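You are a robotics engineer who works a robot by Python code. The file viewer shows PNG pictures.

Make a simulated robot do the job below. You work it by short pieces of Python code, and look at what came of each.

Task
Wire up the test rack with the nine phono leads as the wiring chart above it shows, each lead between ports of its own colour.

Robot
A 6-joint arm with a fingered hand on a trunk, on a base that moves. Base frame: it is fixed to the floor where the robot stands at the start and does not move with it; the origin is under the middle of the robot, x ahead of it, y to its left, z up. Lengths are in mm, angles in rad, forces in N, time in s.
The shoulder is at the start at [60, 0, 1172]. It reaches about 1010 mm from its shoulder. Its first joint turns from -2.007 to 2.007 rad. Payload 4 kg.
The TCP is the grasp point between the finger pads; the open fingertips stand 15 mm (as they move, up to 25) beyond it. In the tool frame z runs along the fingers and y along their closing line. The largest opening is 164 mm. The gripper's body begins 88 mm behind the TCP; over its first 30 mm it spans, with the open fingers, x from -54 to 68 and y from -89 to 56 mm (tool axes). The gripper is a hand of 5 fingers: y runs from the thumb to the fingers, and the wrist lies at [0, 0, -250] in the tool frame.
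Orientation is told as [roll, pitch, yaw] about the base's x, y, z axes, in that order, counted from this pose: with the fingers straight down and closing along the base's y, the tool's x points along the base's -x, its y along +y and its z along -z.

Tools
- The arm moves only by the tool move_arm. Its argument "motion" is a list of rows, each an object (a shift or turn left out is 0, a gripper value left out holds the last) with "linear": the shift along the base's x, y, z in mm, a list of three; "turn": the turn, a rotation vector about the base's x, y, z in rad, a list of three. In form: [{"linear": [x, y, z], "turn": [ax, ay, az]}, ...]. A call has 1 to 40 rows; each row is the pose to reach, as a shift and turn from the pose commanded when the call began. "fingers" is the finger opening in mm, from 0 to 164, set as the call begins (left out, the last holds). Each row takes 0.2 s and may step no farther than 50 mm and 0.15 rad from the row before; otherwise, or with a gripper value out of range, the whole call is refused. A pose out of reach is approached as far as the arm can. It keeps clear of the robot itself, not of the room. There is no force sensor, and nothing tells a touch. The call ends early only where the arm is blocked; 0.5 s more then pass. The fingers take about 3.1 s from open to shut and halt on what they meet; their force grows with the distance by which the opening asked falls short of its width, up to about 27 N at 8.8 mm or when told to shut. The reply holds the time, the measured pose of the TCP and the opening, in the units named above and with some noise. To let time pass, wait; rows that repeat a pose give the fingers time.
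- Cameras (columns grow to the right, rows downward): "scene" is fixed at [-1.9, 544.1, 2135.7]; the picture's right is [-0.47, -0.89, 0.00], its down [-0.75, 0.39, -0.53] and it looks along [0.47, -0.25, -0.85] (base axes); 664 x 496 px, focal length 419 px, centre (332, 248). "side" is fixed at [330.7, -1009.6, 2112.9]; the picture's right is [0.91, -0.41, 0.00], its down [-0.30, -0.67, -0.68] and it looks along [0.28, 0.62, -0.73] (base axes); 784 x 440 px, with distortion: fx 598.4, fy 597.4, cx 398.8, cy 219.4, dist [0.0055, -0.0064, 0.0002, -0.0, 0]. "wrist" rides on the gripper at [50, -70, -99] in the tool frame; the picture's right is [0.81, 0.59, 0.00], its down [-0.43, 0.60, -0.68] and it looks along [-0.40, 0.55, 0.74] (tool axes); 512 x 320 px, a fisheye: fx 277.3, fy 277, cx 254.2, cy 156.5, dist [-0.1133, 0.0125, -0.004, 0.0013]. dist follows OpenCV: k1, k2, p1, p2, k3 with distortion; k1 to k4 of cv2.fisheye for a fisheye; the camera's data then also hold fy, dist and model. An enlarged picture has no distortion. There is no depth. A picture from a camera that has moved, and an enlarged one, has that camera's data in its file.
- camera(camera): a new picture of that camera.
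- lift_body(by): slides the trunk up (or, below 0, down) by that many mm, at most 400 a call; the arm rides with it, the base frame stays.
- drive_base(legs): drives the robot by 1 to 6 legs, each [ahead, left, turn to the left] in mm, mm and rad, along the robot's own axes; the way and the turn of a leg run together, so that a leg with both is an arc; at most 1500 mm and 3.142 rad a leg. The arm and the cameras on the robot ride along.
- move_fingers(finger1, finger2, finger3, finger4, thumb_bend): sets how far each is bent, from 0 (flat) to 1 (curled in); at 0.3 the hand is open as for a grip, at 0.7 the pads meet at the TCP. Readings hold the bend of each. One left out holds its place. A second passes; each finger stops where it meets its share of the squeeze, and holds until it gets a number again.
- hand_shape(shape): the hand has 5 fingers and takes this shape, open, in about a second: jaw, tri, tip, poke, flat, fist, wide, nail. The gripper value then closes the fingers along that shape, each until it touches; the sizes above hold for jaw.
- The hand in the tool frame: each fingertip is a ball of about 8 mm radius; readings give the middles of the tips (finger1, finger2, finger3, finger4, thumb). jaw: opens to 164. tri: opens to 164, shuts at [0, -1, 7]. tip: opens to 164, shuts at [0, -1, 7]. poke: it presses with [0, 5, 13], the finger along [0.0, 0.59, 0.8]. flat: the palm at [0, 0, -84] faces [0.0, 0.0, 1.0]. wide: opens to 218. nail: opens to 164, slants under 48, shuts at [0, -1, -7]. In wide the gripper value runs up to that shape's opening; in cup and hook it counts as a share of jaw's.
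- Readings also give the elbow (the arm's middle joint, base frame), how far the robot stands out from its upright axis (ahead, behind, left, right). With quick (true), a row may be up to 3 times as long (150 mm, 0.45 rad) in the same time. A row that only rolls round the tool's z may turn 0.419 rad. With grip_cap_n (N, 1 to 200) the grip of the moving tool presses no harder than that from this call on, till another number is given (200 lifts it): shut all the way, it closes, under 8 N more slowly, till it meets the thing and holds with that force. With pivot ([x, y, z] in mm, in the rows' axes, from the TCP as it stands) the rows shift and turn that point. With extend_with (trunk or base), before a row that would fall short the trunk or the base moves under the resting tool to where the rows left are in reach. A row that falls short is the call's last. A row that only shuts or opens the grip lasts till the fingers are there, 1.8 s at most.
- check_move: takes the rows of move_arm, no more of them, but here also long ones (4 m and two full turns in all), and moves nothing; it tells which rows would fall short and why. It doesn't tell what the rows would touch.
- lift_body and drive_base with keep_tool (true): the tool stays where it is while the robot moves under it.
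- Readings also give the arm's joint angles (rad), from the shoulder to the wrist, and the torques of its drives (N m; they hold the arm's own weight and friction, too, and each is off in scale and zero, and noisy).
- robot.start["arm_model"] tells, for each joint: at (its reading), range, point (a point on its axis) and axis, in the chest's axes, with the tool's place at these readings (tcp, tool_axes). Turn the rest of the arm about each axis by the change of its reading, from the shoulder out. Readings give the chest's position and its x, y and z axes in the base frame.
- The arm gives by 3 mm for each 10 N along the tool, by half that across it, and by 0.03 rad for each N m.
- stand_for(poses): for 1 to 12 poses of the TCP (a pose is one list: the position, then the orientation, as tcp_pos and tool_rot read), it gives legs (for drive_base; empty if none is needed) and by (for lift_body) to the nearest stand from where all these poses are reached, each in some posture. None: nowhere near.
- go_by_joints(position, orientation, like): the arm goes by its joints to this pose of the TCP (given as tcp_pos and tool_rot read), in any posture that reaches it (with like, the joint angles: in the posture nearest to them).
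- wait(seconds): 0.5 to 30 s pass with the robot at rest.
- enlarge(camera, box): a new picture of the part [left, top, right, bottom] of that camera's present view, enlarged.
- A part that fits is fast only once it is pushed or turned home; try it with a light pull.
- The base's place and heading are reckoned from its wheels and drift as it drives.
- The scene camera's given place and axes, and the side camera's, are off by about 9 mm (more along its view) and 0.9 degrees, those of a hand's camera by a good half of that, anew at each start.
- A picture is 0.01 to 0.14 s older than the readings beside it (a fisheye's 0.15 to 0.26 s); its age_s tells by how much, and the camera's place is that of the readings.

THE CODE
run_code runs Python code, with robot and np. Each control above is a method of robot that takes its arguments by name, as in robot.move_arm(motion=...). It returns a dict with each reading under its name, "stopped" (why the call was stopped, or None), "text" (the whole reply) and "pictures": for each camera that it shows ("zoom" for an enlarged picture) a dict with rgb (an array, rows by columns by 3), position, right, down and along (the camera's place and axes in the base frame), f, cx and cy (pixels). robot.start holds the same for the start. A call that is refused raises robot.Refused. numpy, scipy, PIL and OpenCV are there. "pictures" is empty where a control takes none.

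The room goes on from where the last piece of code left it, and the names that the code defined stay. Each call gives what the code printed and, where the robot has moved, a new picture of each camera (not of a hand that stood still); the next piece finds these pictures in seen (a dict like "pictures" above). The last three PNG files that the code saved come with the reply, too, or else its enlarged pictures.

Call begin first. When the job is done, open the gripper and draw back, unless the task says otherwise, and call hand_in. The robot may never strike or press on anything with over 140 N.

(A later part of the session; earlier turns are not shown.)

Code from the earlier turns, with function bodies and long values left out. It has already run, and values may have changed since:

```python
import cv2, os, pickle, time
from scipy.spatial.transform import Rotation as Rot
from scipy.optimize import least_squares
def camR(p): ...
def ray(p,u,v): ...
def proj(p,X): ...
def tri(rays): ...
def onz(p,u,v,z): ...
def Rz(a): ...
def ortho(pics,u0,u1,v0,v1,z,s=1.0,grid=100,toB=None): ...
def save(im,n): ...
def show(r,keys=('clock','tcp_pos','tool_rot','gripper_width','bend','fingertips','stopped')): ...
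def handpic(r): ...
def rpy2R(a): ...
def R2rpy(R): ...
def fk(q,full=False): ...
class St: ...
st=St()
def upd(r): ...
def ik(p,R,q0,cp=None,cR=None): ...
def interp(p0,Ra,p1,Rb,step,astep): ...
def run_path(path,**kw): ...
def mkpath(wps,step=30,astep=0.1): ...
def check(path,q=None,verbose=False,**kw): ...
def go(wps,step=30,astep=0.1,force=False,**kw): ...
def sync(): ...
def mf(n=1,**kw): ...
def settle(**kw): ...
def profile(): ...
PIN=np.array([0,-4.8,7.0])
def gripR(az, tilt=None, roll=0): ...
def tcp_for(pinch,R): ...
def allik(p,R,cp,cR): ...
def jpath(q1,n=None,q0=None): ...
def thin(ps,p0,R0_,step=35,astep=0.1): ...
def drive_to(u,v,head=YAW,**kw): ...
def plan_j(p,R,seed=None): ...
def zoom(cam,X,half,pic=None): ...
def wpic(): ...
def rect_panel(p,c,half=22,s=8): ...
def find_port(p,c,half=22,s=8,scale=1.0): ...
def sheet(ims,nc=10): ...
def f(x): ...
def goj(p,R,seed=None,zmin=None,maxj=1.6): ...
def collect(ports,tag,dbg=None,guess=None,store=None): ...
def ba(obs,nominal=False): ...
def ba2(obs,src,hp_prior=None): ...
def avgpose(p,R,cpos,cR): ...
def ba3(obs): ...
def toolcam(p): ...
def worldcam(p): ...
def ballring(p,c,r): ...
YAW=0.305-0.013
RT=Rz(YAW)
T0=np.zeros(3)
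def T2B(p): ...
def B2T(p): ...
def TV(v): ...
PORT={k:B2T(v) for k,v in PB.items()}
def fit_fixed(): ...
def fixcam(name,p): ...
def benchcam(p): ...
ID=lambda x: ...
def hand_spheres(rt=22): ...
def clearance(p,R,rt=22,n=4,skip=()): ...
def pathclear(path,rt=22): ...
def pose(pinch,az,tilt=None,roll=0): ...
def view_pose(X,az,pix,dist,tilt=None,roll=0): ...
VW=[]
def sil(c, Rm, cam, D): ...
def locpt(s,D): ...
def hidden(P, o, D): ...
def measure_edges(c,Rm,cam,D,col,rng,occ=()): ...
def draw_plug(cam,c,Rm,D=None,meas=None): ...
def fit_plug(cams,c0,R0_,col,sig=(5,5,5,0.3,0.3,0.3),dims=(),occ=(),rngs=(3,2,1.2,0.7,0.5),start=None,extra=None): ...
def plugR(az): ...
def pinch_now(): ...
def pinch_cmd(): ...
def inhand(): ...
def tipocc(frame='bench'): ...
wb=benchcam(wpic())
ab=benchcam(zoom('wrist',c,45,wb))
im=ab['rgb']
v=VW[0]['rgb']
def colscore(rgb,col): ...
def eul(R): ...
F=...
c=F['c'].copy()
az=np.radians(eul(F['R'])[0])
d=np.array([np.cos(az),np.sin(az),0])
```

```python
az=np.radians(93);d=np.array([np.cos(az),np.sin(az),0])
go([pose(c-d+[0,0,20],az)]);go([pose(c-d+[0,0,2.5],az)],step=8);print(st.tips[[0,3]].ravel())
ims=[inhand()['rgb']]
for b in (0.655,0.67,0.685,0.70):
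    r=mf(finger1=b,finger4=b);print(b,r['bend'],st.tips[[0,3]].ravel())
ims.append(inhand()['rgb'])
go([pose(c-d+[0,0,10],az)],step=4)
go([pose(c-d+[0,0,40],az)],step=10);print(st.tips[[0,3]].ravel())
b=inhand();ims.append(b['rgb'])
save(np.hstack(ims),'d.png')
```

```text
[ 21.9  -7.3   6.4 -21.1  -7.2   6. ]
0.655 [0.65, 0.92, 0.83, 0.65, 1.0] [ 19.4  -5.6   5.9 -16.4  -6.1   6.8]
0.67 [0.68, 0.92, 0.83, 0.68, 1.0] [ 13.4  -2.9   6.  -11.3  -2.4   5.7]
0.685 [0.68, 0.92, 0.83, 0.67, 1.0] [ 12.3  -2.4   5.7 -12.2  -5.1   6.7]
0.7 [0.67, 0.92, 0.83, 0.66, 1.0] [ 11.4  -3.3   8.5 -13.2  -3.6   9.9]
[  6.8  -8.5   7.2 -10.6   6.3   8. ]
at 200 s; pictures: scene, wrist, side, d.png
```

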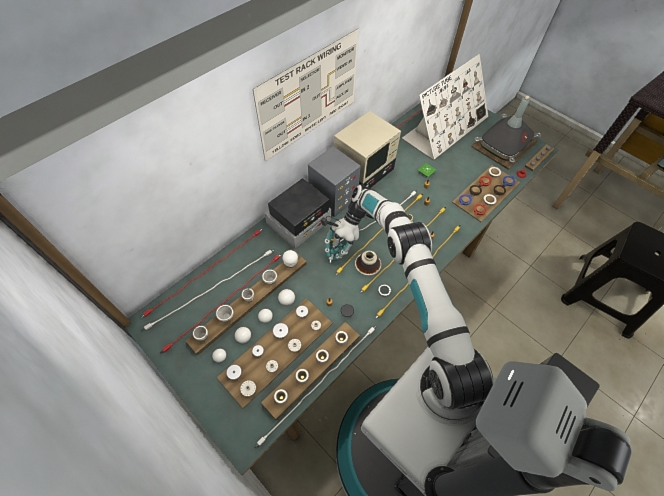

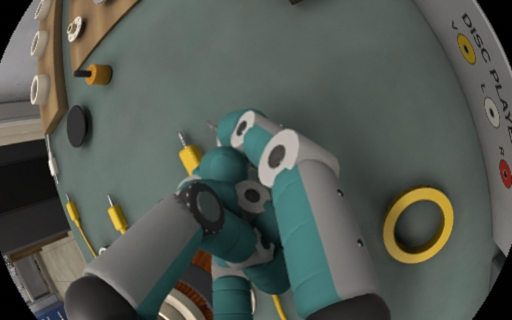

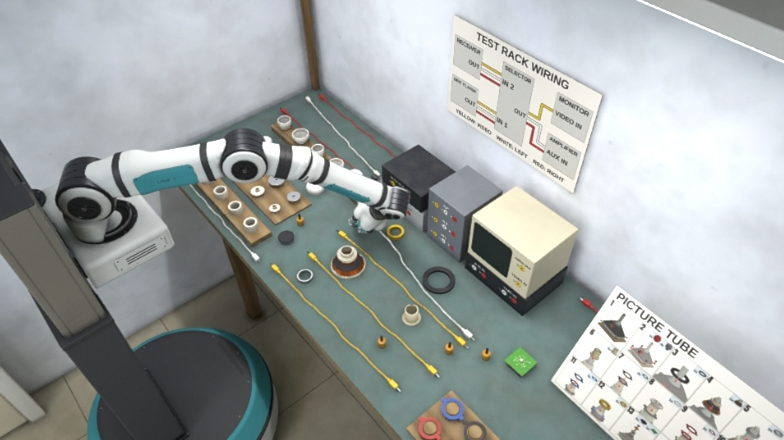

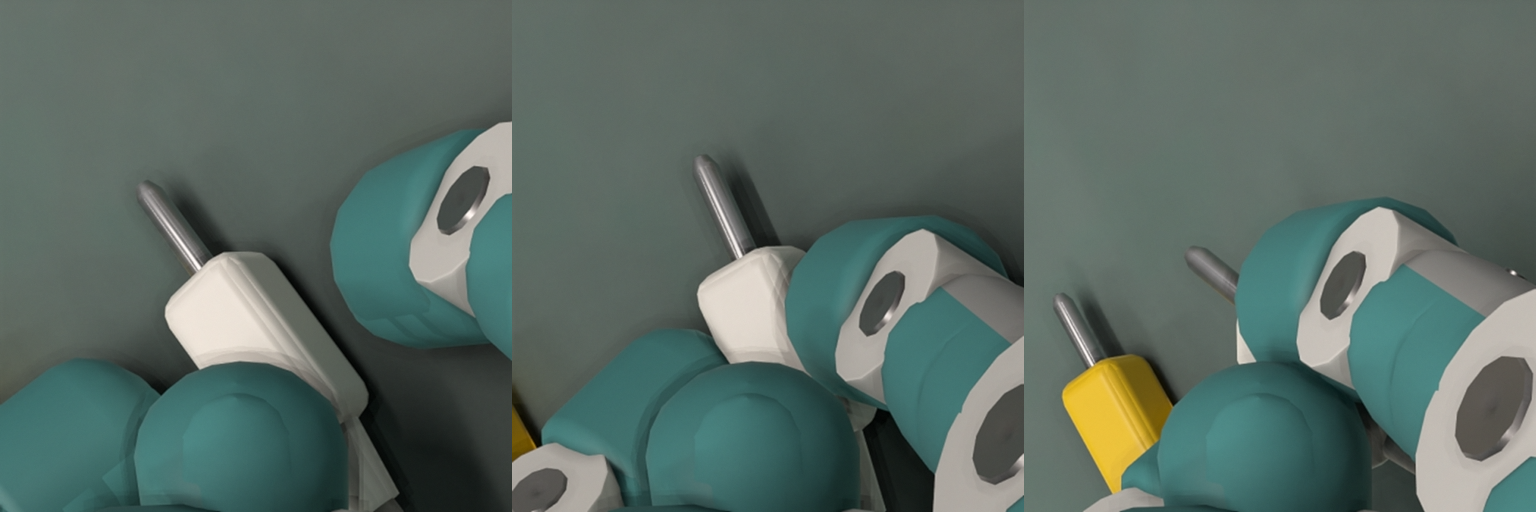

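```python
go([pose(c-d+[0,0,14],az)],step=10)
ims=[]
for b in (0.69,0.68,0.675,0.67):
    r=mf(finger1=b,finger4=b);print(b,r['bend'],st.tips[[0,3]].ravel());ims.append(cv2.resize(inhand()['rgb'],(384,384)))
save(np.hstack(ims),'d.png')
```

```text
0.69 [0.69, 0.92, 0.83, 0.69, 1.0] [ 8.9 -3.   6.9 -8.8 -3.3  7.1]
0.68 [0.68, 0.92, 0.83, 0.68, 1.0] [ 11.4  -4.1   5.6 -10.9  -2.6   6.8]
0.675 [0.68, 0.92, 0.83, 0.67, 1.0] [ 12.8  -5.3   6.4 -12.6  -4.3   7.6]
0.67 [0.68, 0.92, 0.83, 0.67, 1.0] [ 12.8  -5.3   6.4 -12.6  -4.3   7.6]
at 206 s; pictures: scene, wrist, side, d.png
```

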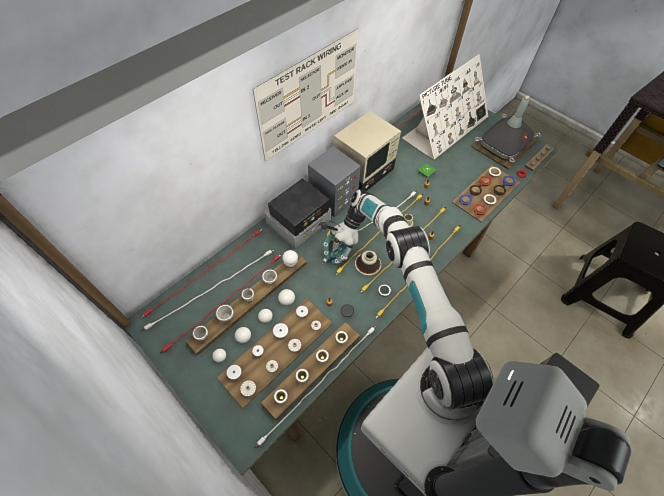

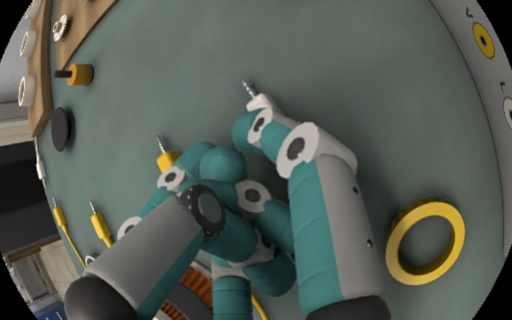

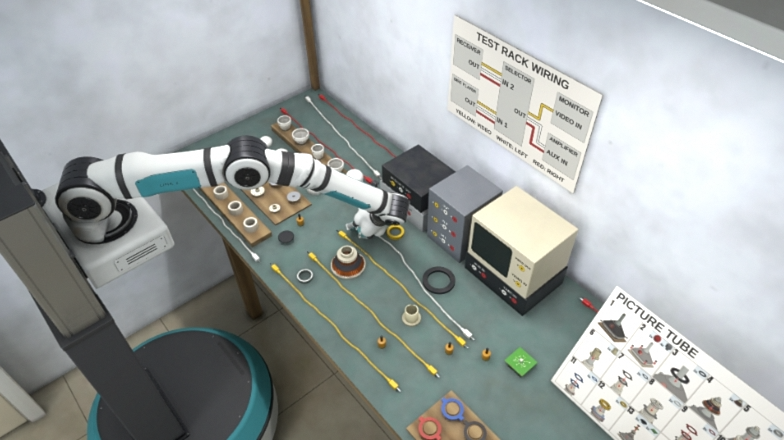

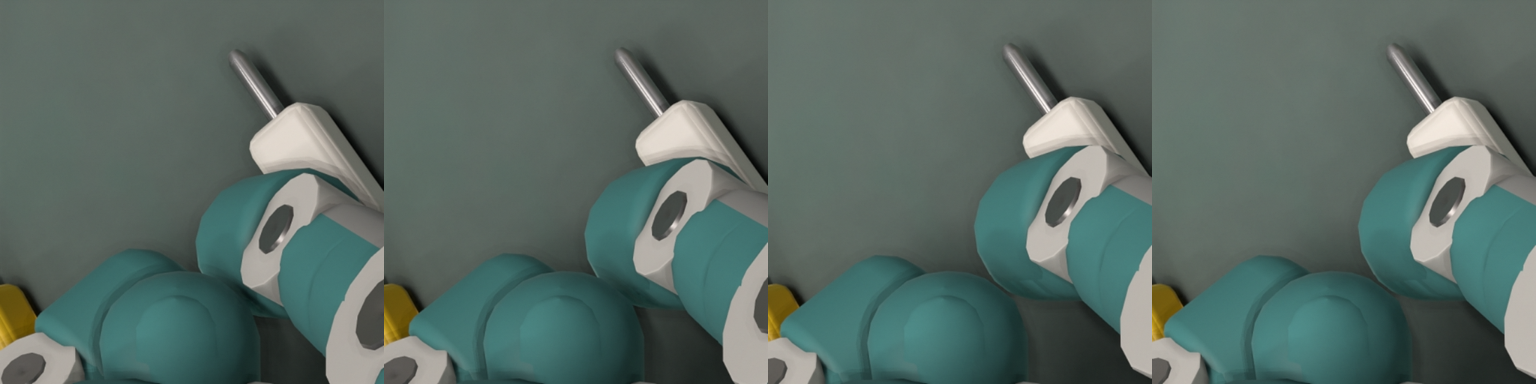

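```python
go([pose(c+[0,0,60],az)],step=15)
a2=np.radians(60)
go([pose((690,50,820),a2)]);settle(finger1=0.63,finger4=0.63);settle(finger1=0.66,finger4=0.66)
print(clearance(*pose((690,50,768),a2)))
go([pose((690,50,772),a2)],step=15)
def fmask(z):
    im=z['rgb'].astype(np.float32);return ((im[...,2]-im[...,0])/(im.sum(2)+30)>0.09).astype(np.float32)
ref=None
for zz in (772,769,768,767,766,765,764,763):
    go([pose((690,50,zz),a2)]);upd(robot.wait(seconds=0.5));z=inhand();m=fmask(z)
    ref=m if ref is None else ref
    regs=[(slice(100,400),slice(300,400)),(slice(300,512),slice(0,130)),(slice(340,512),slice(150,330))]
    dd=[int(np.abs(m[r_]-ref[r_]).sum()) for r_ in regs]
    print(zz,pinch_now()[2].round(1),dd,st.tips[[0,3,2]].ravel(),np.array(st.r['joint torques'])[[1,3]])
    if max(dd)>2500: break
go([pose((690,50,800),a2)],step=15)
```

```text
[('table', 0.8), ('pot4', 22.0), ('discboard', 44.1), ('cupboard', 45.9)]
772 772.5 [0, 0, 0] [ 16.1  -4.7   5.  -15.1  -4.8   6.7   4.5 -12.1 -14.2] [-24.44  -5.99]
769 770.1 [354, 1068, 152] [ 15.   -5.1   5.2 -16.2  -5.1   6.1   4.5 -12.1 -14.2] [-23.78  -5.13]
768 768.4 [2084, 892, 304] [ 15.3  -4.7   5.2 -15.   -4.7   5.9   4.5 -12.1 -14.2] [-22.69  -4.8 ]
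767 769.3 [2464, 2647, 246] [ 17.2  -6.    4.2 -14.1  -6.4   4.1   4.5 -12.1 -14.2] [-22.51  -5.22]
at 219 s; pictures: scene, wrist, side, 454_zoom.png, 457_zoom.png, 460_zoom.png
```

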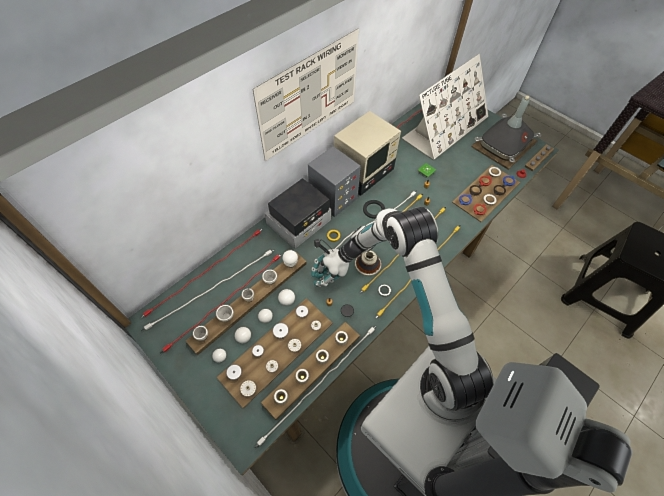

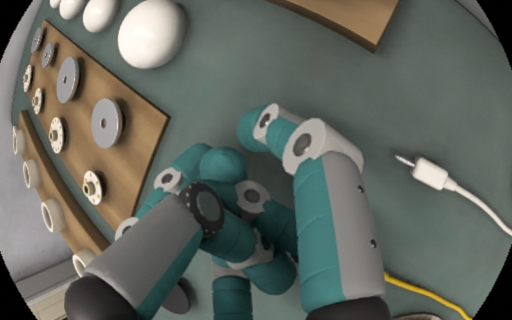

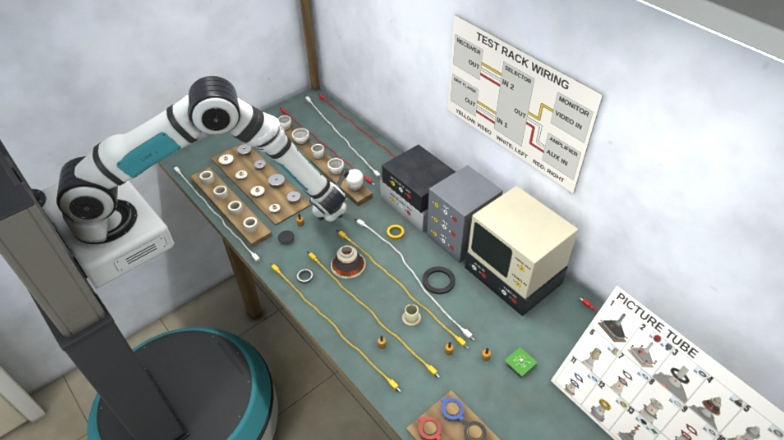

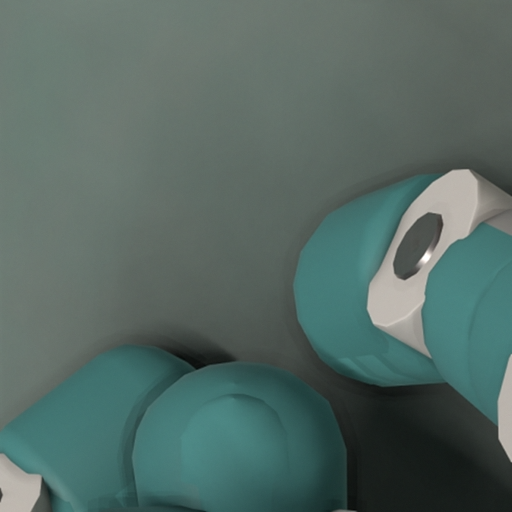

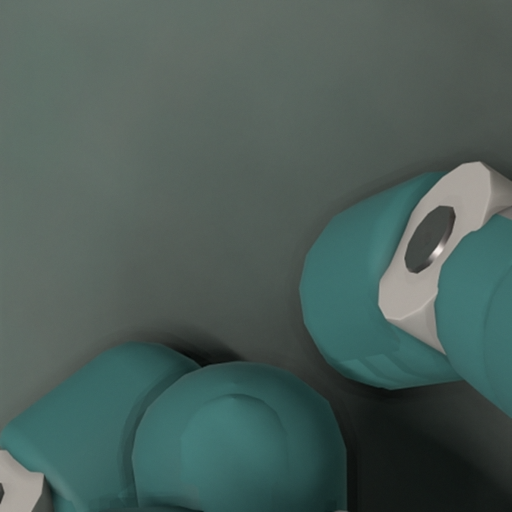

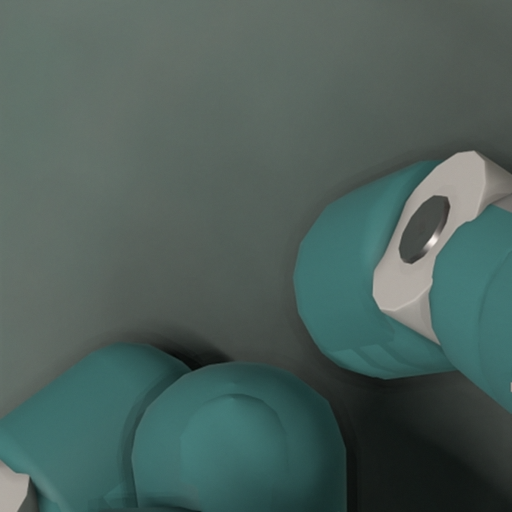

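```python
go([pose((690,0,900),a2)])
PHI=np.radians(-126);TILT=np.radians(38)
def setgrasp(phi,back):
    global PHI,PIN,EF
    PHI=phi;EF=np.array([np.cos(phi),np.sin(phi),0]);PIN=-back*EF+[0,0,7.]
def gripR(az,tilt=None,roll=0):
    a=TILT if tilt is None else tilt
    d=np.array([np.cos(az+YAW),np.sin(az+YAW),0]);up=np.array([0,0,1.])
    z=d*np.sin(a)-up*np.cos(a);y=-(d*np.cos(a)+up*np.sin(a))
    return Rot.from_rotvec(d*roll).as_matrix()@np.array([np.cross(y,z),y,z]).T@Rz(-np.pi/2-PHI)
setgrasp(np.radians(-126),4.0)
def untuck():
    settle(finger1=0.45,finger2=0.45,finger3=0.45,finger4=0.45);settle(thumb_bend=0.4)
settle(finger1=0.45,finger4=0.45);settle(finger3=0.45);settle(finger2=0.45)
settle(thumb_bend=1.0);settle(finger4=1.0);settle(finger2=1.0);show(st.r)
settle(finger1=0.63,finger3=0.63);show(st.r)
go([pose((690,0,900),a2)]);print(st.q)
z=robot.enlarge(camera='wrist',box=[130,70,330,250])
```

```text
{'clock': 236.7, 'tcp_pos': [658.0, 192.6, 904.3], 'tool_rot': [-0.701, -0.003, 2.911], 'gripper_width': 76.7, 'bend': [0.45, 0.79, 0.45, 0.91, 1.0], 'fingertips': [[56.5, -18.2, 7.3], [2.0, 0.6, -13.9], [-34.7, 47.8, 7.2], [14.3, 5.1, -30.3], [-0.1, 31.1, -47.0]], 'stopped': None}
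{'clock': 239.2, 'tcp_pos': [658.0, 192.6, 904.3], 'tool_rot': [-0.701, -0.003, 2.911], 'gripper_width': 54.3, 'bend': [0.63, 0.79, 0.63, 0.91, 1.0], 'fingertips': [[21.0, -7.3, 7.4], [2.3, 1.3, -12.7], [-12.8, 18.2, 6.8], [14.6, 3.9, -31.2], [0.0, 30.8, -47.4]], 'stopped': None}
[ 0.5   0.77  0.    1.7  -2.23 -0.89 -1.58]
at 241 s; pictures: scene, wrist, side, 490_zoom.png
```

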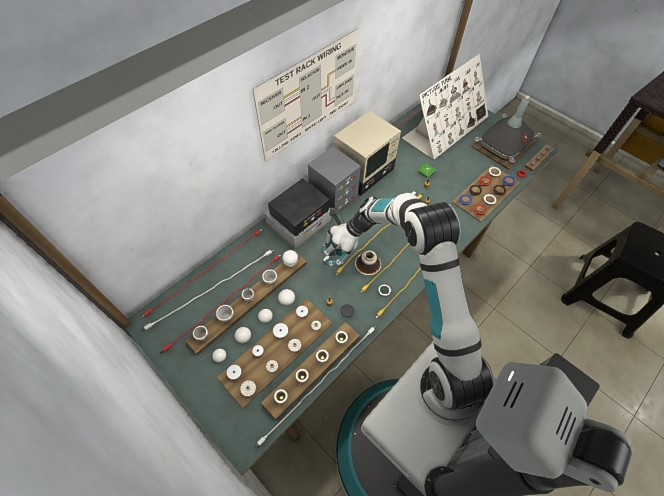

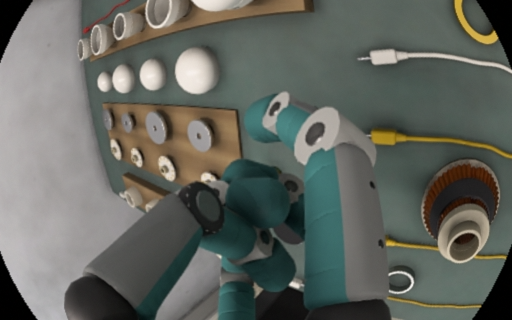

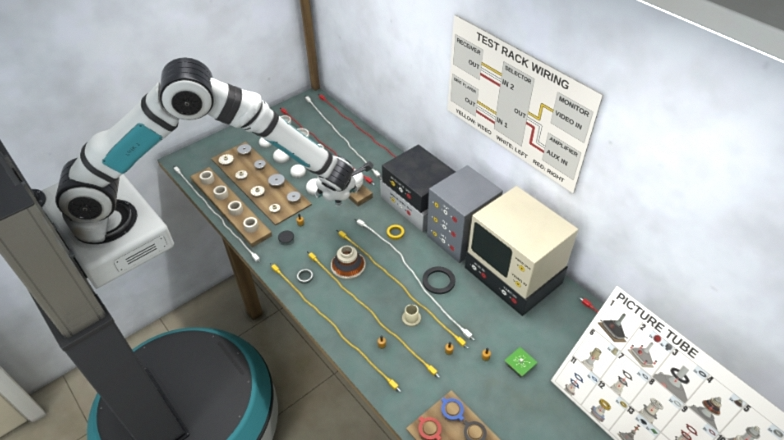

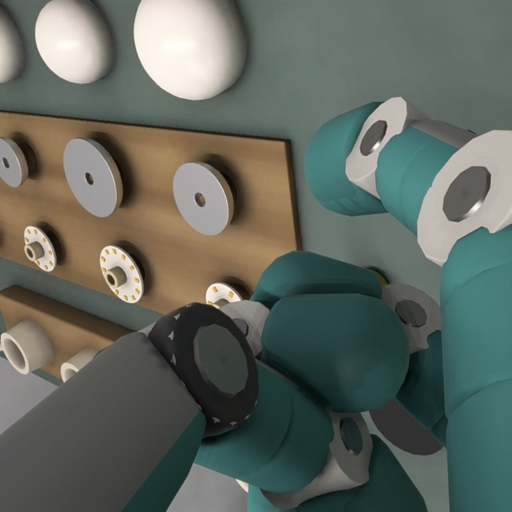

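```python
settle(finger1=0.5,finger3=0.5);settle(finger2=0.45);settle(finger4=0.45)
settle(finger2=1.0);settle(finger4=1.0);upd(robot.wait(seconds=2));show(st.r)
settle(finger1=0.635,finger3=0.635);show(st.r)
def tipocc(frame='bench'):
    out=[(st.tips[i],11) for i in (0,1,3)]
    out.append((st.tips[0]+np.array([7,-2.3,-8]),11));out.append((st.tips[0]+np.array([14,-4.5,-16]),11))
    return out if frame=='tool' else [(B2T(st.p+st.R@q),r_) for q,r_ in out]
wb=benchcam(wpic())
a=onz(wb,360,58,766);b=onz(wb,405,56,766);print(a,b)
c=(a+b)/2;az=np.arctan2(*(a-b)[[1,0]])
p,R=view_pose(c,np.radians(80),(215,90),185);print(clearance(p,R),check(mkpath([(p,R)])))
go([(p,R)]);upd(robot.wait(seconds=0.5))
wb=benchcam(wpic());ab=benchcam(zoom('wrist',c,45,wb))
F=fit_plug([ab],c,Rz(az),'W',sig=(8,8,1,0.02,0.02,0.3),occ=tipocc(),rngs=(5,3,2,1.2,0.7,0.5))
print(F['c'],eul(F['R']),F['n'],F['good'])
save(draw_plug(ab,F['c'],F['R'],meas=F['M'][0]),'d.png')
```

```text
{'clock': 256.3, 'tcp_pos': [659.9, 197.6, 908.8], 'tool_rot': [-0.562, -0.371, 2.393], 'gripper_width': 68.8, 'bend': [0.5, 0.89, 0.5, 0.79, 1.0], 'fingertips': [[45.6, -15.0, 6.8], [-6.0, -8.3, -27.2], [-29.1, 39.5, 6.3], [-3.1, -1.5, -13.7], [0.5, 30.1, -45.8]], 'stopped': None}
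{'clock': 258.1, 'tcp_pos': [659.9, 197.6, 908.8], 'tool_rot': [-0.562, -0.371, 2.393], 'gripper_width': 53.4, 'bend': [0.63, 0.89, 0.63, 0.79, 1.0], 'fingertips': [[20.1, -7.7, 6.6], [-6.9, -7.5, -28.8], [-12.9, 18.6, 6.4], [-1.2, -0.6, -12.6], [0.5, 30.1, -45.8]], 'stopped': None}
[729.03 -26.18 766.  ] [735.15 -67.61 766.  ]
[('table', 30.2), ('disc', 30.3), ('ringY', 33.1), ('yokeM', 38.6)] (array([ 0.59,  1.29,  0.  ,  0.96, -2.5 , -1.25, -1.67]), np.float64(2.3758260685183233e-15), np.float64(0.15978261891009526), np.float64(0.19253839418795204))
[734.47 -49.2  765.72] [100.85  -0.64  -1.31] 76 71
at 260 s; pictures: scene, wrist, side, d.png
```

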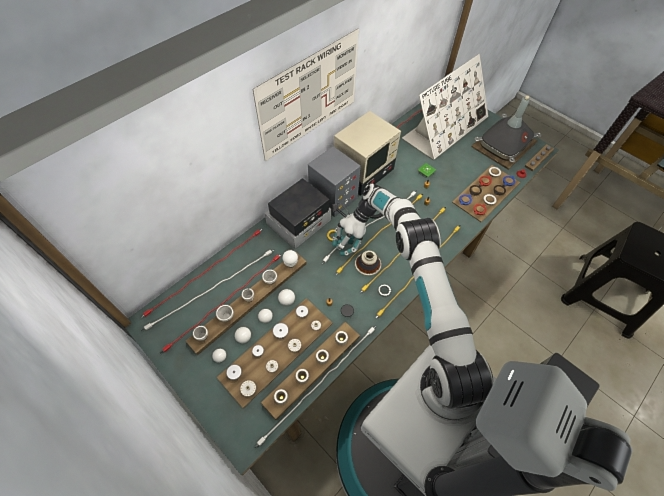

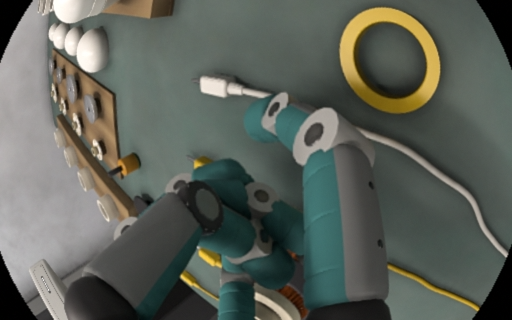

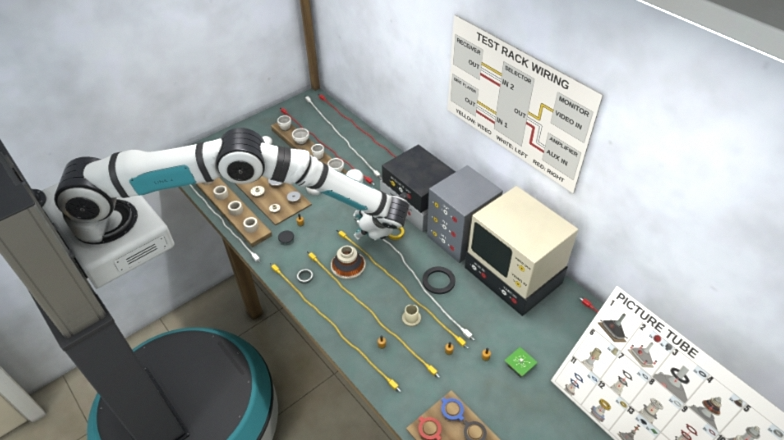

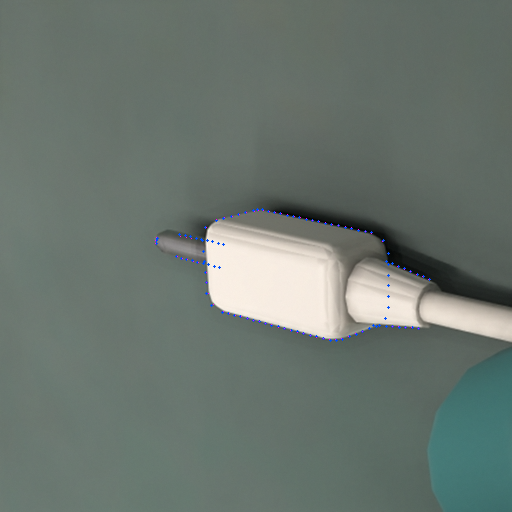

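```python
def hand_spheres(rt=22):
    S=[]
    def chain(pts,phi):
        c,s=np.cos(np.radians(phi)),np.sin(np.radians(phi))
        for (a,b) in zip(pts[:-1],pts[1:]):
            for t in np.linspace(0,1,4):
                r,z,rad=np.array(a)*(1-t)+np.array(b)*t;S.append([r*c,r*s,z,rad])
    for phi in (-18,126): chain([(rt,7,8.5),(rt+14,-9,9),(46+(rt-15)*0.6,-43,11),(47,-93,11)],phi)
    chain([(0,-13,9.5),(20,-17,9),(42,-42,11),(47,-93,11)],198)
    chain([(-11,-29,9.5),(11,-26,9),(38,-42,11),(47,-93,11)],54)
    chain([(-30,-48,10),(-5,-40,10),(22,-46,12),(47,-93,11)],270)
    for a in range(0,360,30):
        for z in (-105,-120): S.append([40*np.cos(np.radians(a)),40*np.sin(np.radians(a)),z,17])
    for z,r in ((-150,36),(-180,38),(-215,45),(-250,52)): S.append([0,0,z,r])
    S.append([60,-78,-106,19]);S.append([48,-60,-120,12])
    return np.array(S,float)
def freepix(u,v):
    if not(22<u<490 and 18<v<300): return False
    poly=np.array([(55,320),(60,270),(160,190),(165,160),(215,145),(235,145),(238,105),(275,82),(385,120),(400,320)],np.int32)
    return cv2.pointPolygonTest(poly,(float(u),float(v)),True)<-8
REG=[]
def sight(ports=None,dbg=None,wait=True):
    if wait: upd(robot.wait(seconds=0.5))
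    wb=benchcam(wpic());out=[]
    for k in ports or PORT:
        if k in USED: continue
        X=PORT[k];uv=proj(wb,X)[0];d=X-wb['position'];dist=np.linalg.norm(d)
        if not freepix(*uv) or d@wb['along']/dist<0.6 or dist>330 or d[0]/dist<0.25: continue
        z=worldcam(zoom('wrist',X,int(np.clip(277*24/dist,30,70)),wb))
        cc_,sc,im=find_port(z,X)
        if cc_ is not None and sc>0.8:
            dd=T2B(cc_)-z['position'];out.append((k,z['position'],dd/np.linalg.norm(dd)))
        if dbg is not None:
            im=cv2.resize(im,(100,100));cv2.putText(im,f'{k} {sc:.2f}',(2,12),0,0.4,(0,255,255),1);dbg.append(im)
    return out
USED=set()
def register(obs,sig=(10,10,2,0.02)):
    global YAW,RT,T0
    piv=np.array([855,-250,0.]);pb=T2B(piv)
    def tf(x,P): return (P-piv)@Rz(YAW+x[3]).T+pb+TV(x[:3])
    def f(x):
        res=[]
        for k,o,d in obs:
            v=tf(x,PORT[k])-o;res.append((v-d*(v@d))/0.4)
        res.append(x/np.array(sig));return np.concatenate(res)
    s=least_squares(f,np.zeros(4),loss='soft_l1',x_scale=[1,1,1,0.005]);x=s.x
    T0n=tf(x,np.zeros(3));YAW+=x[3];RT=Rz(YAW);T0=T0n
    print('register',len(obs),'shift',x[:3],'yaw mrad',round(x[3]*1000,1),'rms',round(float(np.sqrt((s.fun[:-4]**2).mean())*0.4),2))
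def drive_to(u,v,head=None,**kw):
    head=YAW if head is None else YAW+head
    x,y,h=st.base; tgt=T2B([u,v,0])[:2]
    d=Rz(-h)[:2,:2]@(tgt-[x,y]);legs=[]
    if np.linalg.norm(d)>3: legs.append([float(d[0]),float(d[1]),0])
    if abs(head-h)>0.04: legs.append([0,0,float(head-h)])
    r=upd(robot.drive_base(legs=legs,**kw));sync();print('base',B2T([*st.base[:2],0]),round(st.base[2]-YAW,3));return r
go([(st.cmdp+[0,0,60],None)])
goj(*pose((600,50,1050),np.radians(40)))
drive_to(50,-330)
obs=[];dbg=[]
for pp,a,tl in [((770,-130,900),10,55),((770,-40,870),-20,55)]:
    p,R=pose(pp,np.radians(a),np.radians(tl));print(st.q,allik(p,R,st.cp,st.cR))
```

```text
base [  51.93 -341.71    0.  ] 0.017
[ 0.47  0.15  0.    2.21 -2.15 -0.74 -1.26] [(array([-0.35,  0.77,  0.  ,  1.91, -2.83,  0.52,  0.46]), np.float64(0.03527666008466257)), (array([-0.35,  0.77,  0.  ,  1.91,  0.31, -0.52, -2.68]), np.float64(0.3226445028211993))]
[ 0.47  0.15  0.    2.21 -2.15 -0.74 -1.26] [(array([-0.66,  1.02,  0.  ,  1.48, -1.57,  0.77, -0.19]), np.float64(0.640353496676068)), (array([-0.66,  1.02,  0.  ,  1.48,  1.57, -0.77,  2.95]), np.float64(0.048536627303081836))]
at 266 s; pictures: scene, wrist, side
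```

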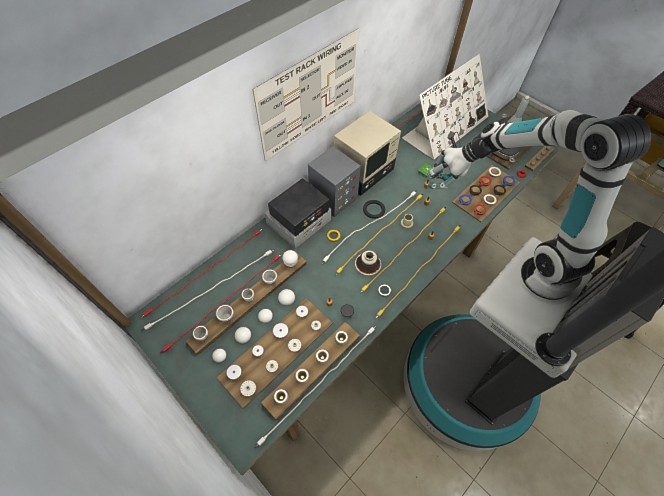

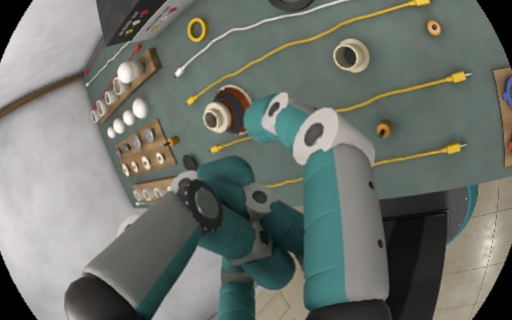

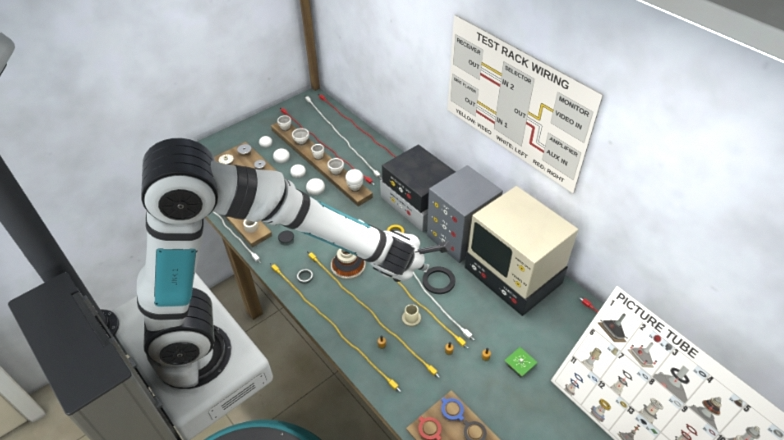

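```python
obs=[];dbg=[]
def gosafe(p,R,seed=None,maxj=2.2,minc=15,rt=22):
    path,qb=plan_j(p,R,seed);pc=pathclear(path,rt)
    assert pc[0][1]>minc,pc
    return goj(p,R,seed=qb,maxj=maxj,zmin=0)
gosafe(*pose((770,-70,900),np.radians(-25),np.radians(50)),seed=[-0.6,1,0,1.5,-1.5,0.7,-0.2])
obs+=sight(dbg=dbg)
gosafe(*pose((790,-150,860),np.radians(-30),np.radians(50)))
obs+=sight(dbg=dbg)
register(obs);save(sheet(dbg,12),'d.png');print(st.q)
```

```text
register 5 shift [-0.68 -0.75 -0.46] yaw mrad 1.0 rms 0.02
[-0.49  0.99  0.    1.53 -1.49  0.72 -0.23]
at 272 s; pictures: scene, wrist, side, d.png
```

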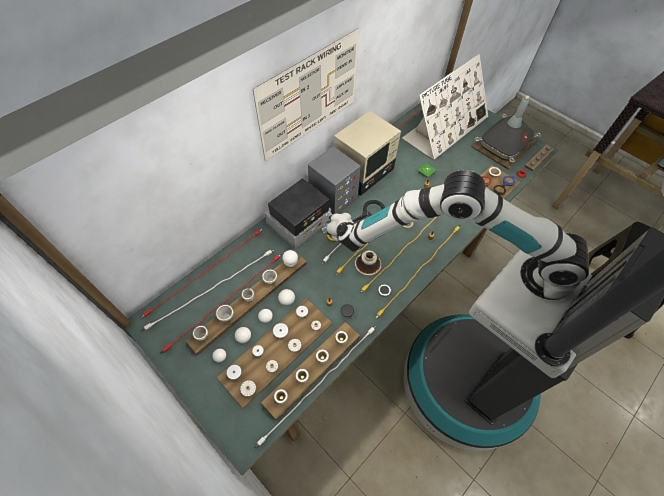

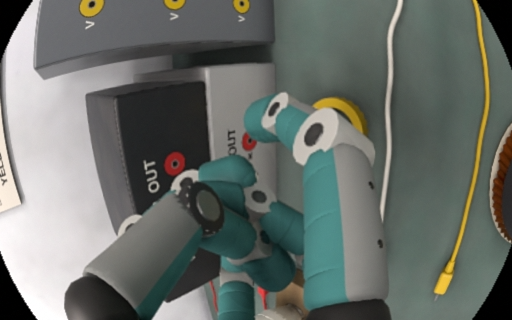

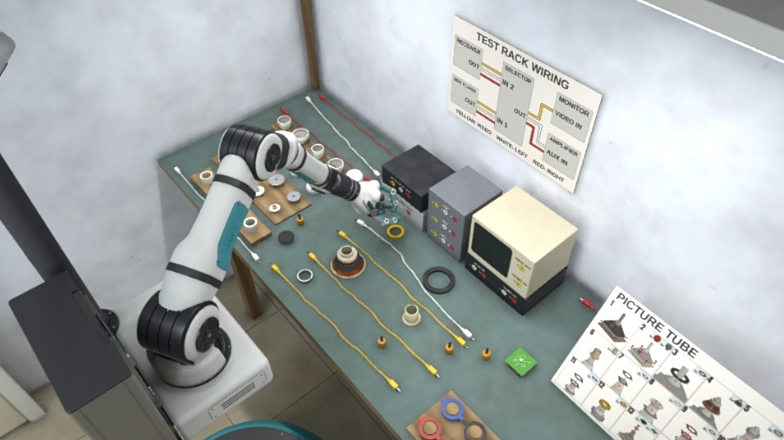

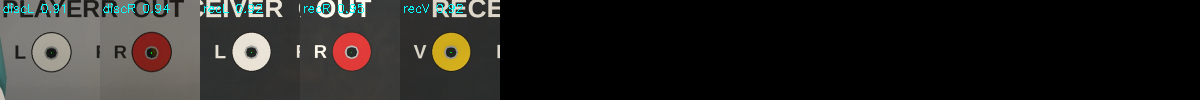

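```python
def pin(b,n=1):
    r=mf(n,finger1=b,finger3=b);return r
def tipsG():
    # pinch tips in the grasp frame: right, forward(tool), along z
    ER=np.array([-EF[1],EF[0],0]);return np.array([[t@ER,t@EF,t[2]] for t in st.tips[[0,2]]]).ravel()
go([(st.cmdp+TV([-50,0,30]),None)])
c=np.array([734.5,-49.2,766]);az=np.radians(100.9);d=np.array([np.cos(az),np.sin(az),0])
gosafe(*pose(c-25*d+[0,0,60],az));print(st.q,clearance(*pose(c+[0,0,4],az)))
upd(robot.wait(seconds=0.5))
wb=benchcam(wpic());ab=benchcam(zoom('wrist',c,45,wb))
go([pose(c-2*d+[0,0,20],az)]);go([pose(c-2*d+[0,0,6],az)],step=8);print(tipsG())
def inhand(): return robot.enlarge(camera='wrist',box=[180,85,290,195])['pictures']['zoom']
ab=benchcam(inhand())
F=fit_plug([ab],c,Rz(az),'W',sig=(3,3,0.3,0.02,0.02,0.1),occ=tipocc(),rngs=(2,1.2,0.7,0.5))
print(F['c'],eul(F['R']),F['n'],F['good'],pinch_now())
ims=[draw_plug(ab,F['c'],F['R'],meas=F['M'][0])]
pin(0.655);print(tipsG())
go([pose(c-2*d+[0,0,3.5],az)],step=8);print(tipsG())
for b in (0.668,0.676):
    r=pin(b);print(b,tipsG())
ims.append(inhand()['rgb'])
go([pose(c-2*d+[0,0,10],az)],step=4)
go([pose(c-2*d+[0,0,35],az)],step=10);print(tipsG())
b=inhand();ims.append(b['rgb'])
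save(np.hstack(ims),'d.png')
```

```text
[-0.15  1.17  0.    1.13 -2.34 -1.03 -1.47] [('table', -0.2), ('disc', 0.4), ('ringY', 26.7), ('sel', 41.2)]
[ 20.79  -5.59   6.6  -20.35  -6.23   6.4 ]
[735.01 -48.35 765.63] [99.54 -1.69  0.06] 51 40 [734.34 -53.33 771.88]
[ 17.86  -5.19   6.9  -17.41  -5.77   6.8 ]
[ 17.86  -5.19   6.9  -17.06  -5.28   6.6 ]
0.668 [ 18.96  -4.87   6.1  -17.67  -5.95   4.8 ]
0.676 [ 12.79  -5.71   5.5  -14.18  -5.4    6.1 ]
[ 13.93  -4.31   6.2  -14.25  -4.48   6.8 ]
at 287 s; pictures: scene, wrist, side, d.png
```

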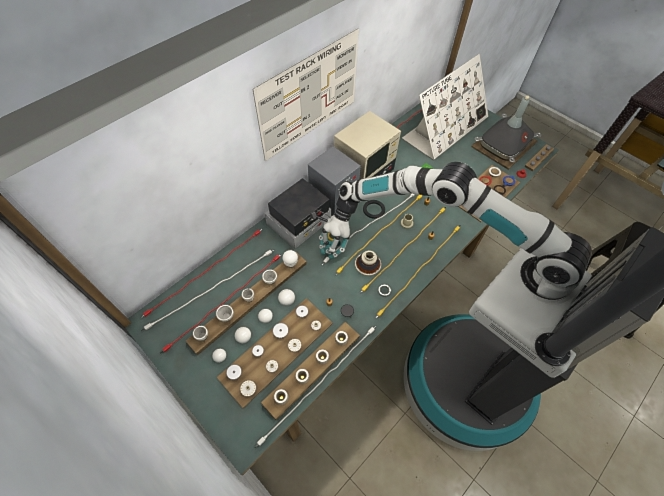

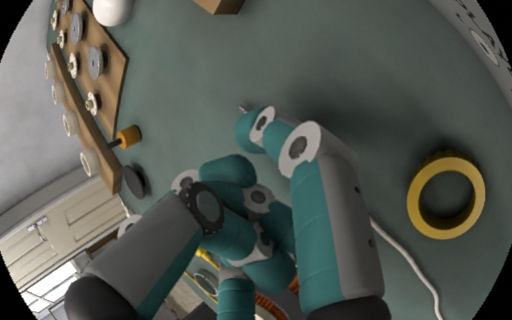

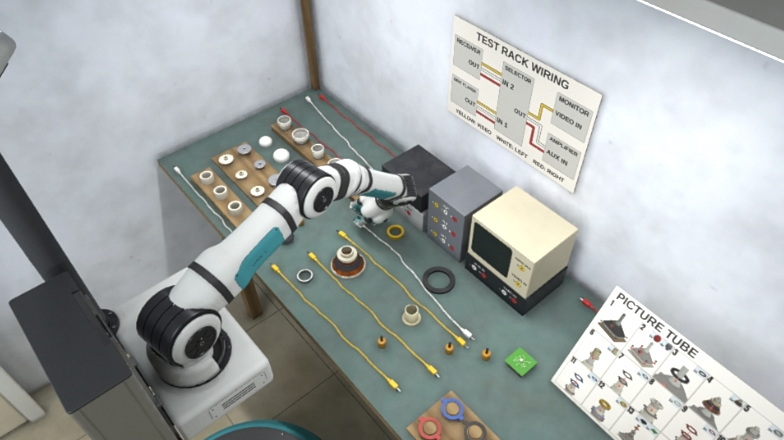

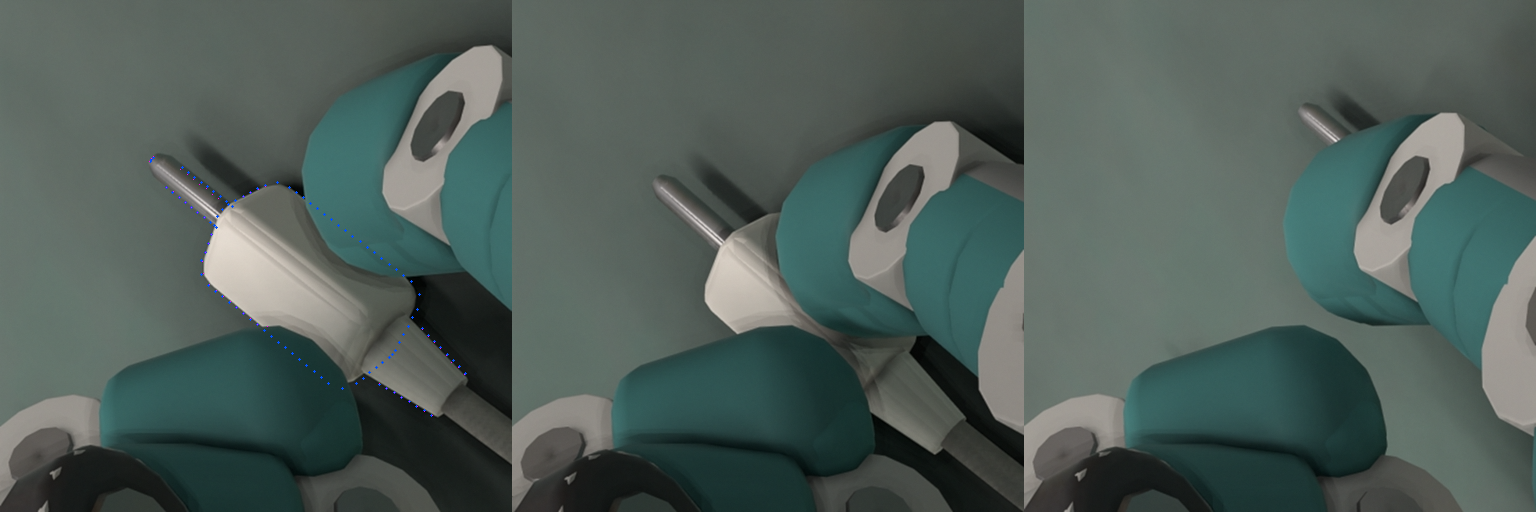

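```python
pin(0.635)
c=np.array([735,-48.5,766]);az=np.radians(96);d=np.array([np.cos(az),np.sin(az),0])
print(clearance(*pose(c+[0,0,4],az)))
go([pose(c-2*d+[0,0,20],az)]);go([pose(c-2*d+[0,0,6],az)],step=8);print(tipsG())
pin(0.66);print(tipsG())
go([pose(c-2*d+[0,0,4],az)],step=8);print(tipsG())
ims=[]
for b in (0.68,0.688):
    r=pin(b);print(b,tipsG());ims.append(inhand()['rgb'])
go([pose(c-2*d+[0,0,10],az)],step=4)
go([pose(c-2*d+[0,0,30],az)],step=10);print(tipsG())
b=inhand();ims.append(b['rgb'])
save(np.hstack(ims),'d.png')
```

```text
[('table', -0.2), ('disc', 2.5), ('ringY', 29.8), ('yokeB', 45.4)]
[ 21.01  -6.98   6.6  -20.97  -7.26   6.4 ]
[ 15.1   -5.41   6.7  -16.37  -4.67   5.5 ]
[ 15.1   -5.41   6.7  -16.37  -4.67   5.5 ]
0.68 [ 12.21  -3.43   7.3  -12.43  -3.33   7.9 ]
0.688 [ 12.7   -5.15   6.7  -12.54  -5.35   7.3 ]
[ 12.24  -4.07   7.   -12.21  -6.09   8.9 ]
at 295 s; pictures: scene, wrist, side, d.png
```

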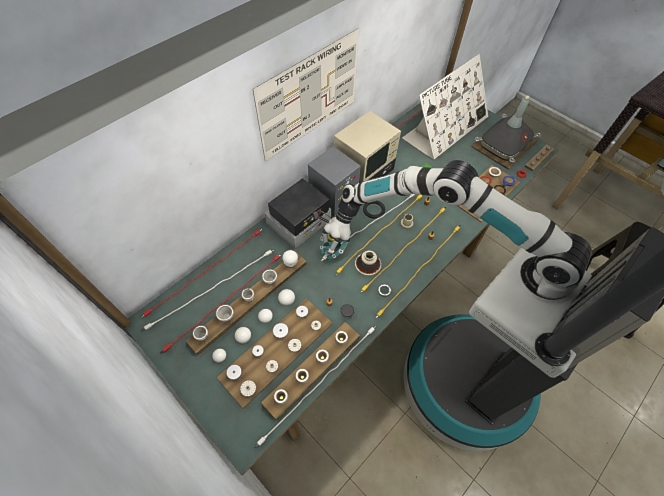

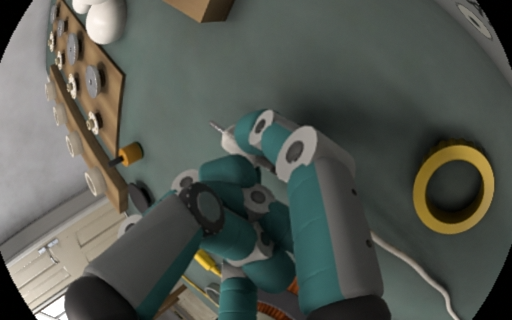

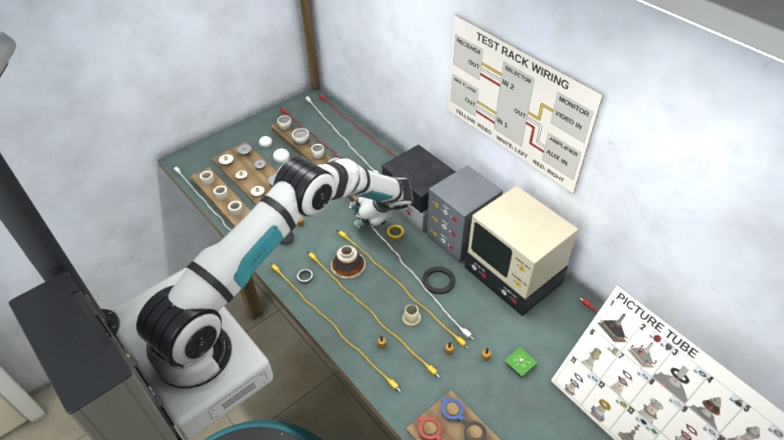

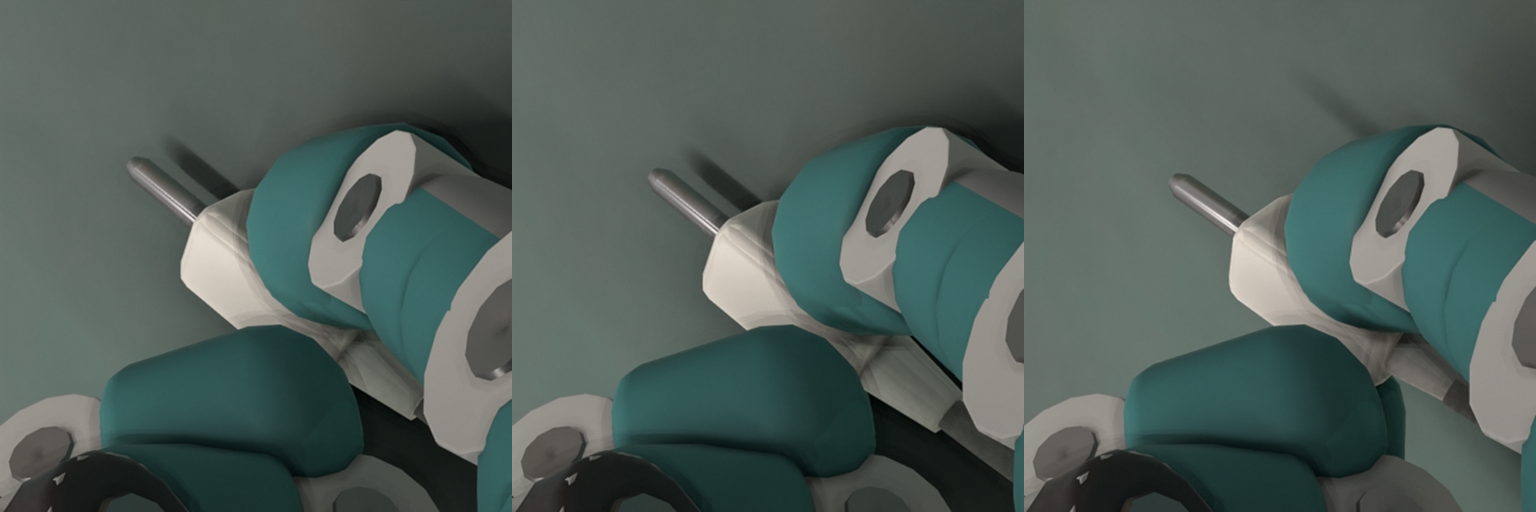

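```python
def nomR(tilt=None): return gripR(0,tilt).T@Rz(YAW)
def fit_inhand(col,start=None,sig=(3,1.0,2,0.25,0.3,0.2),rngs=(3,2,1.2,0.7,0.5),verbose=True):
    z=inhand();tc=toolcam(z);Rn=nomR();mid=0.5*(st.tips[0]+st.tips[2])
    c0=mid+Rn@np.array([2,0,-3.5])
    best=None
    starts=[start] if start is not None else [np.zeros(6),np.r_[0,0,0,0,0.25,0],np.r_[0,0,0,0,-0.25,0]]
    for s0 in starts:
        F=fit_plug([tc],c0,Rn,col,sig=sig,occ=tipocc('tool'),rngs=rngs,start=s0)
        if best is None or F['good']>best['good']: best=F
    F=best;F['cam']=tc;F['img']=draw_plug(tc,F['c'],F['R'],meas=F['M'][0]);F['tip']=F['c']+F['R']@[25.4,0,0]
    if verbose: print('in hand: centre-PIN',Rn.T@(F['c']-PIN),'yaw,pitch(down+),roll',eul(Rn.T@F['R']),'n',F['n'],F['good'],'sd',np.sqrt(np.diag(F['cov']))*[1,1,1,57,57,57])
    return F
F=fit_inhand('W');ims=[F['img']]
go([pose((725,-80,850),np.radians(85))],step=20);print(tipsG())
F=fit_inhand('W',F['x']);ims.append(F['img'])
path,qb=plan_j(*pose((760,-100,850),np.radians(0)),seed=[-0.4,1,0,1.5,-1.5,0.3,-0.8]);print(qb,pathclear(path));print(B2T([a for a,b in path]))
save(np.hstack(ims),'d.png')
```

```text
in hand: centre-PIN [ 5.39 -0.01 -8.53] yaw,pitch(down+),roll [  1.67  -3.42 -13.79] n 36 33 sd [0.4  0.64 0.69 2.16 0.49 0.58]
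[ 12.27  -4.21   6.4  -12.28  -4.31   6.9 ]
in hand: centre-PIN [ 5.64 -0.87 -5.75] yaw,pitch(down+),roll [ 0.32 -6.26 -3.48] n 39 37 sd [0.39 0.61 0.65 2.73 0.57 0.57]
[-0.43  0.86  0.    1.69 -1.69  0.27 -0.46] [('disc', 48.8), ('sel', 55.9), ('ringY', 66.0)]
[[ 732.42  -75.6   855.7 ]
 [ 739.36  -71.07  853.74]
 [ 745.73  -67.55  852.11]
 [ 751.47  -65.04  850.78]
 [ 756.54  -63.54  849.75]
 [ 760.87  -63.02  849.01]
 [ 764.42  -63.46  848.57]
 [ 767.16  -64.84  848.43]
 [ 769.04  -67.12  848.6 ]
 [ 770.02  -70.27  849.09]
 [ 770.08  -74.23  849.91]
 [ 769.19  -78.97  851.09]
 [ 767.33  -84.43  852.64]
 [ 764.49  -90.54  854.58]
 [ 760.65  -97.26  856.95]
 [ 758.84 -100.    857.98]]
at 296 s; pictures: scene, wrist, side, d.png
```

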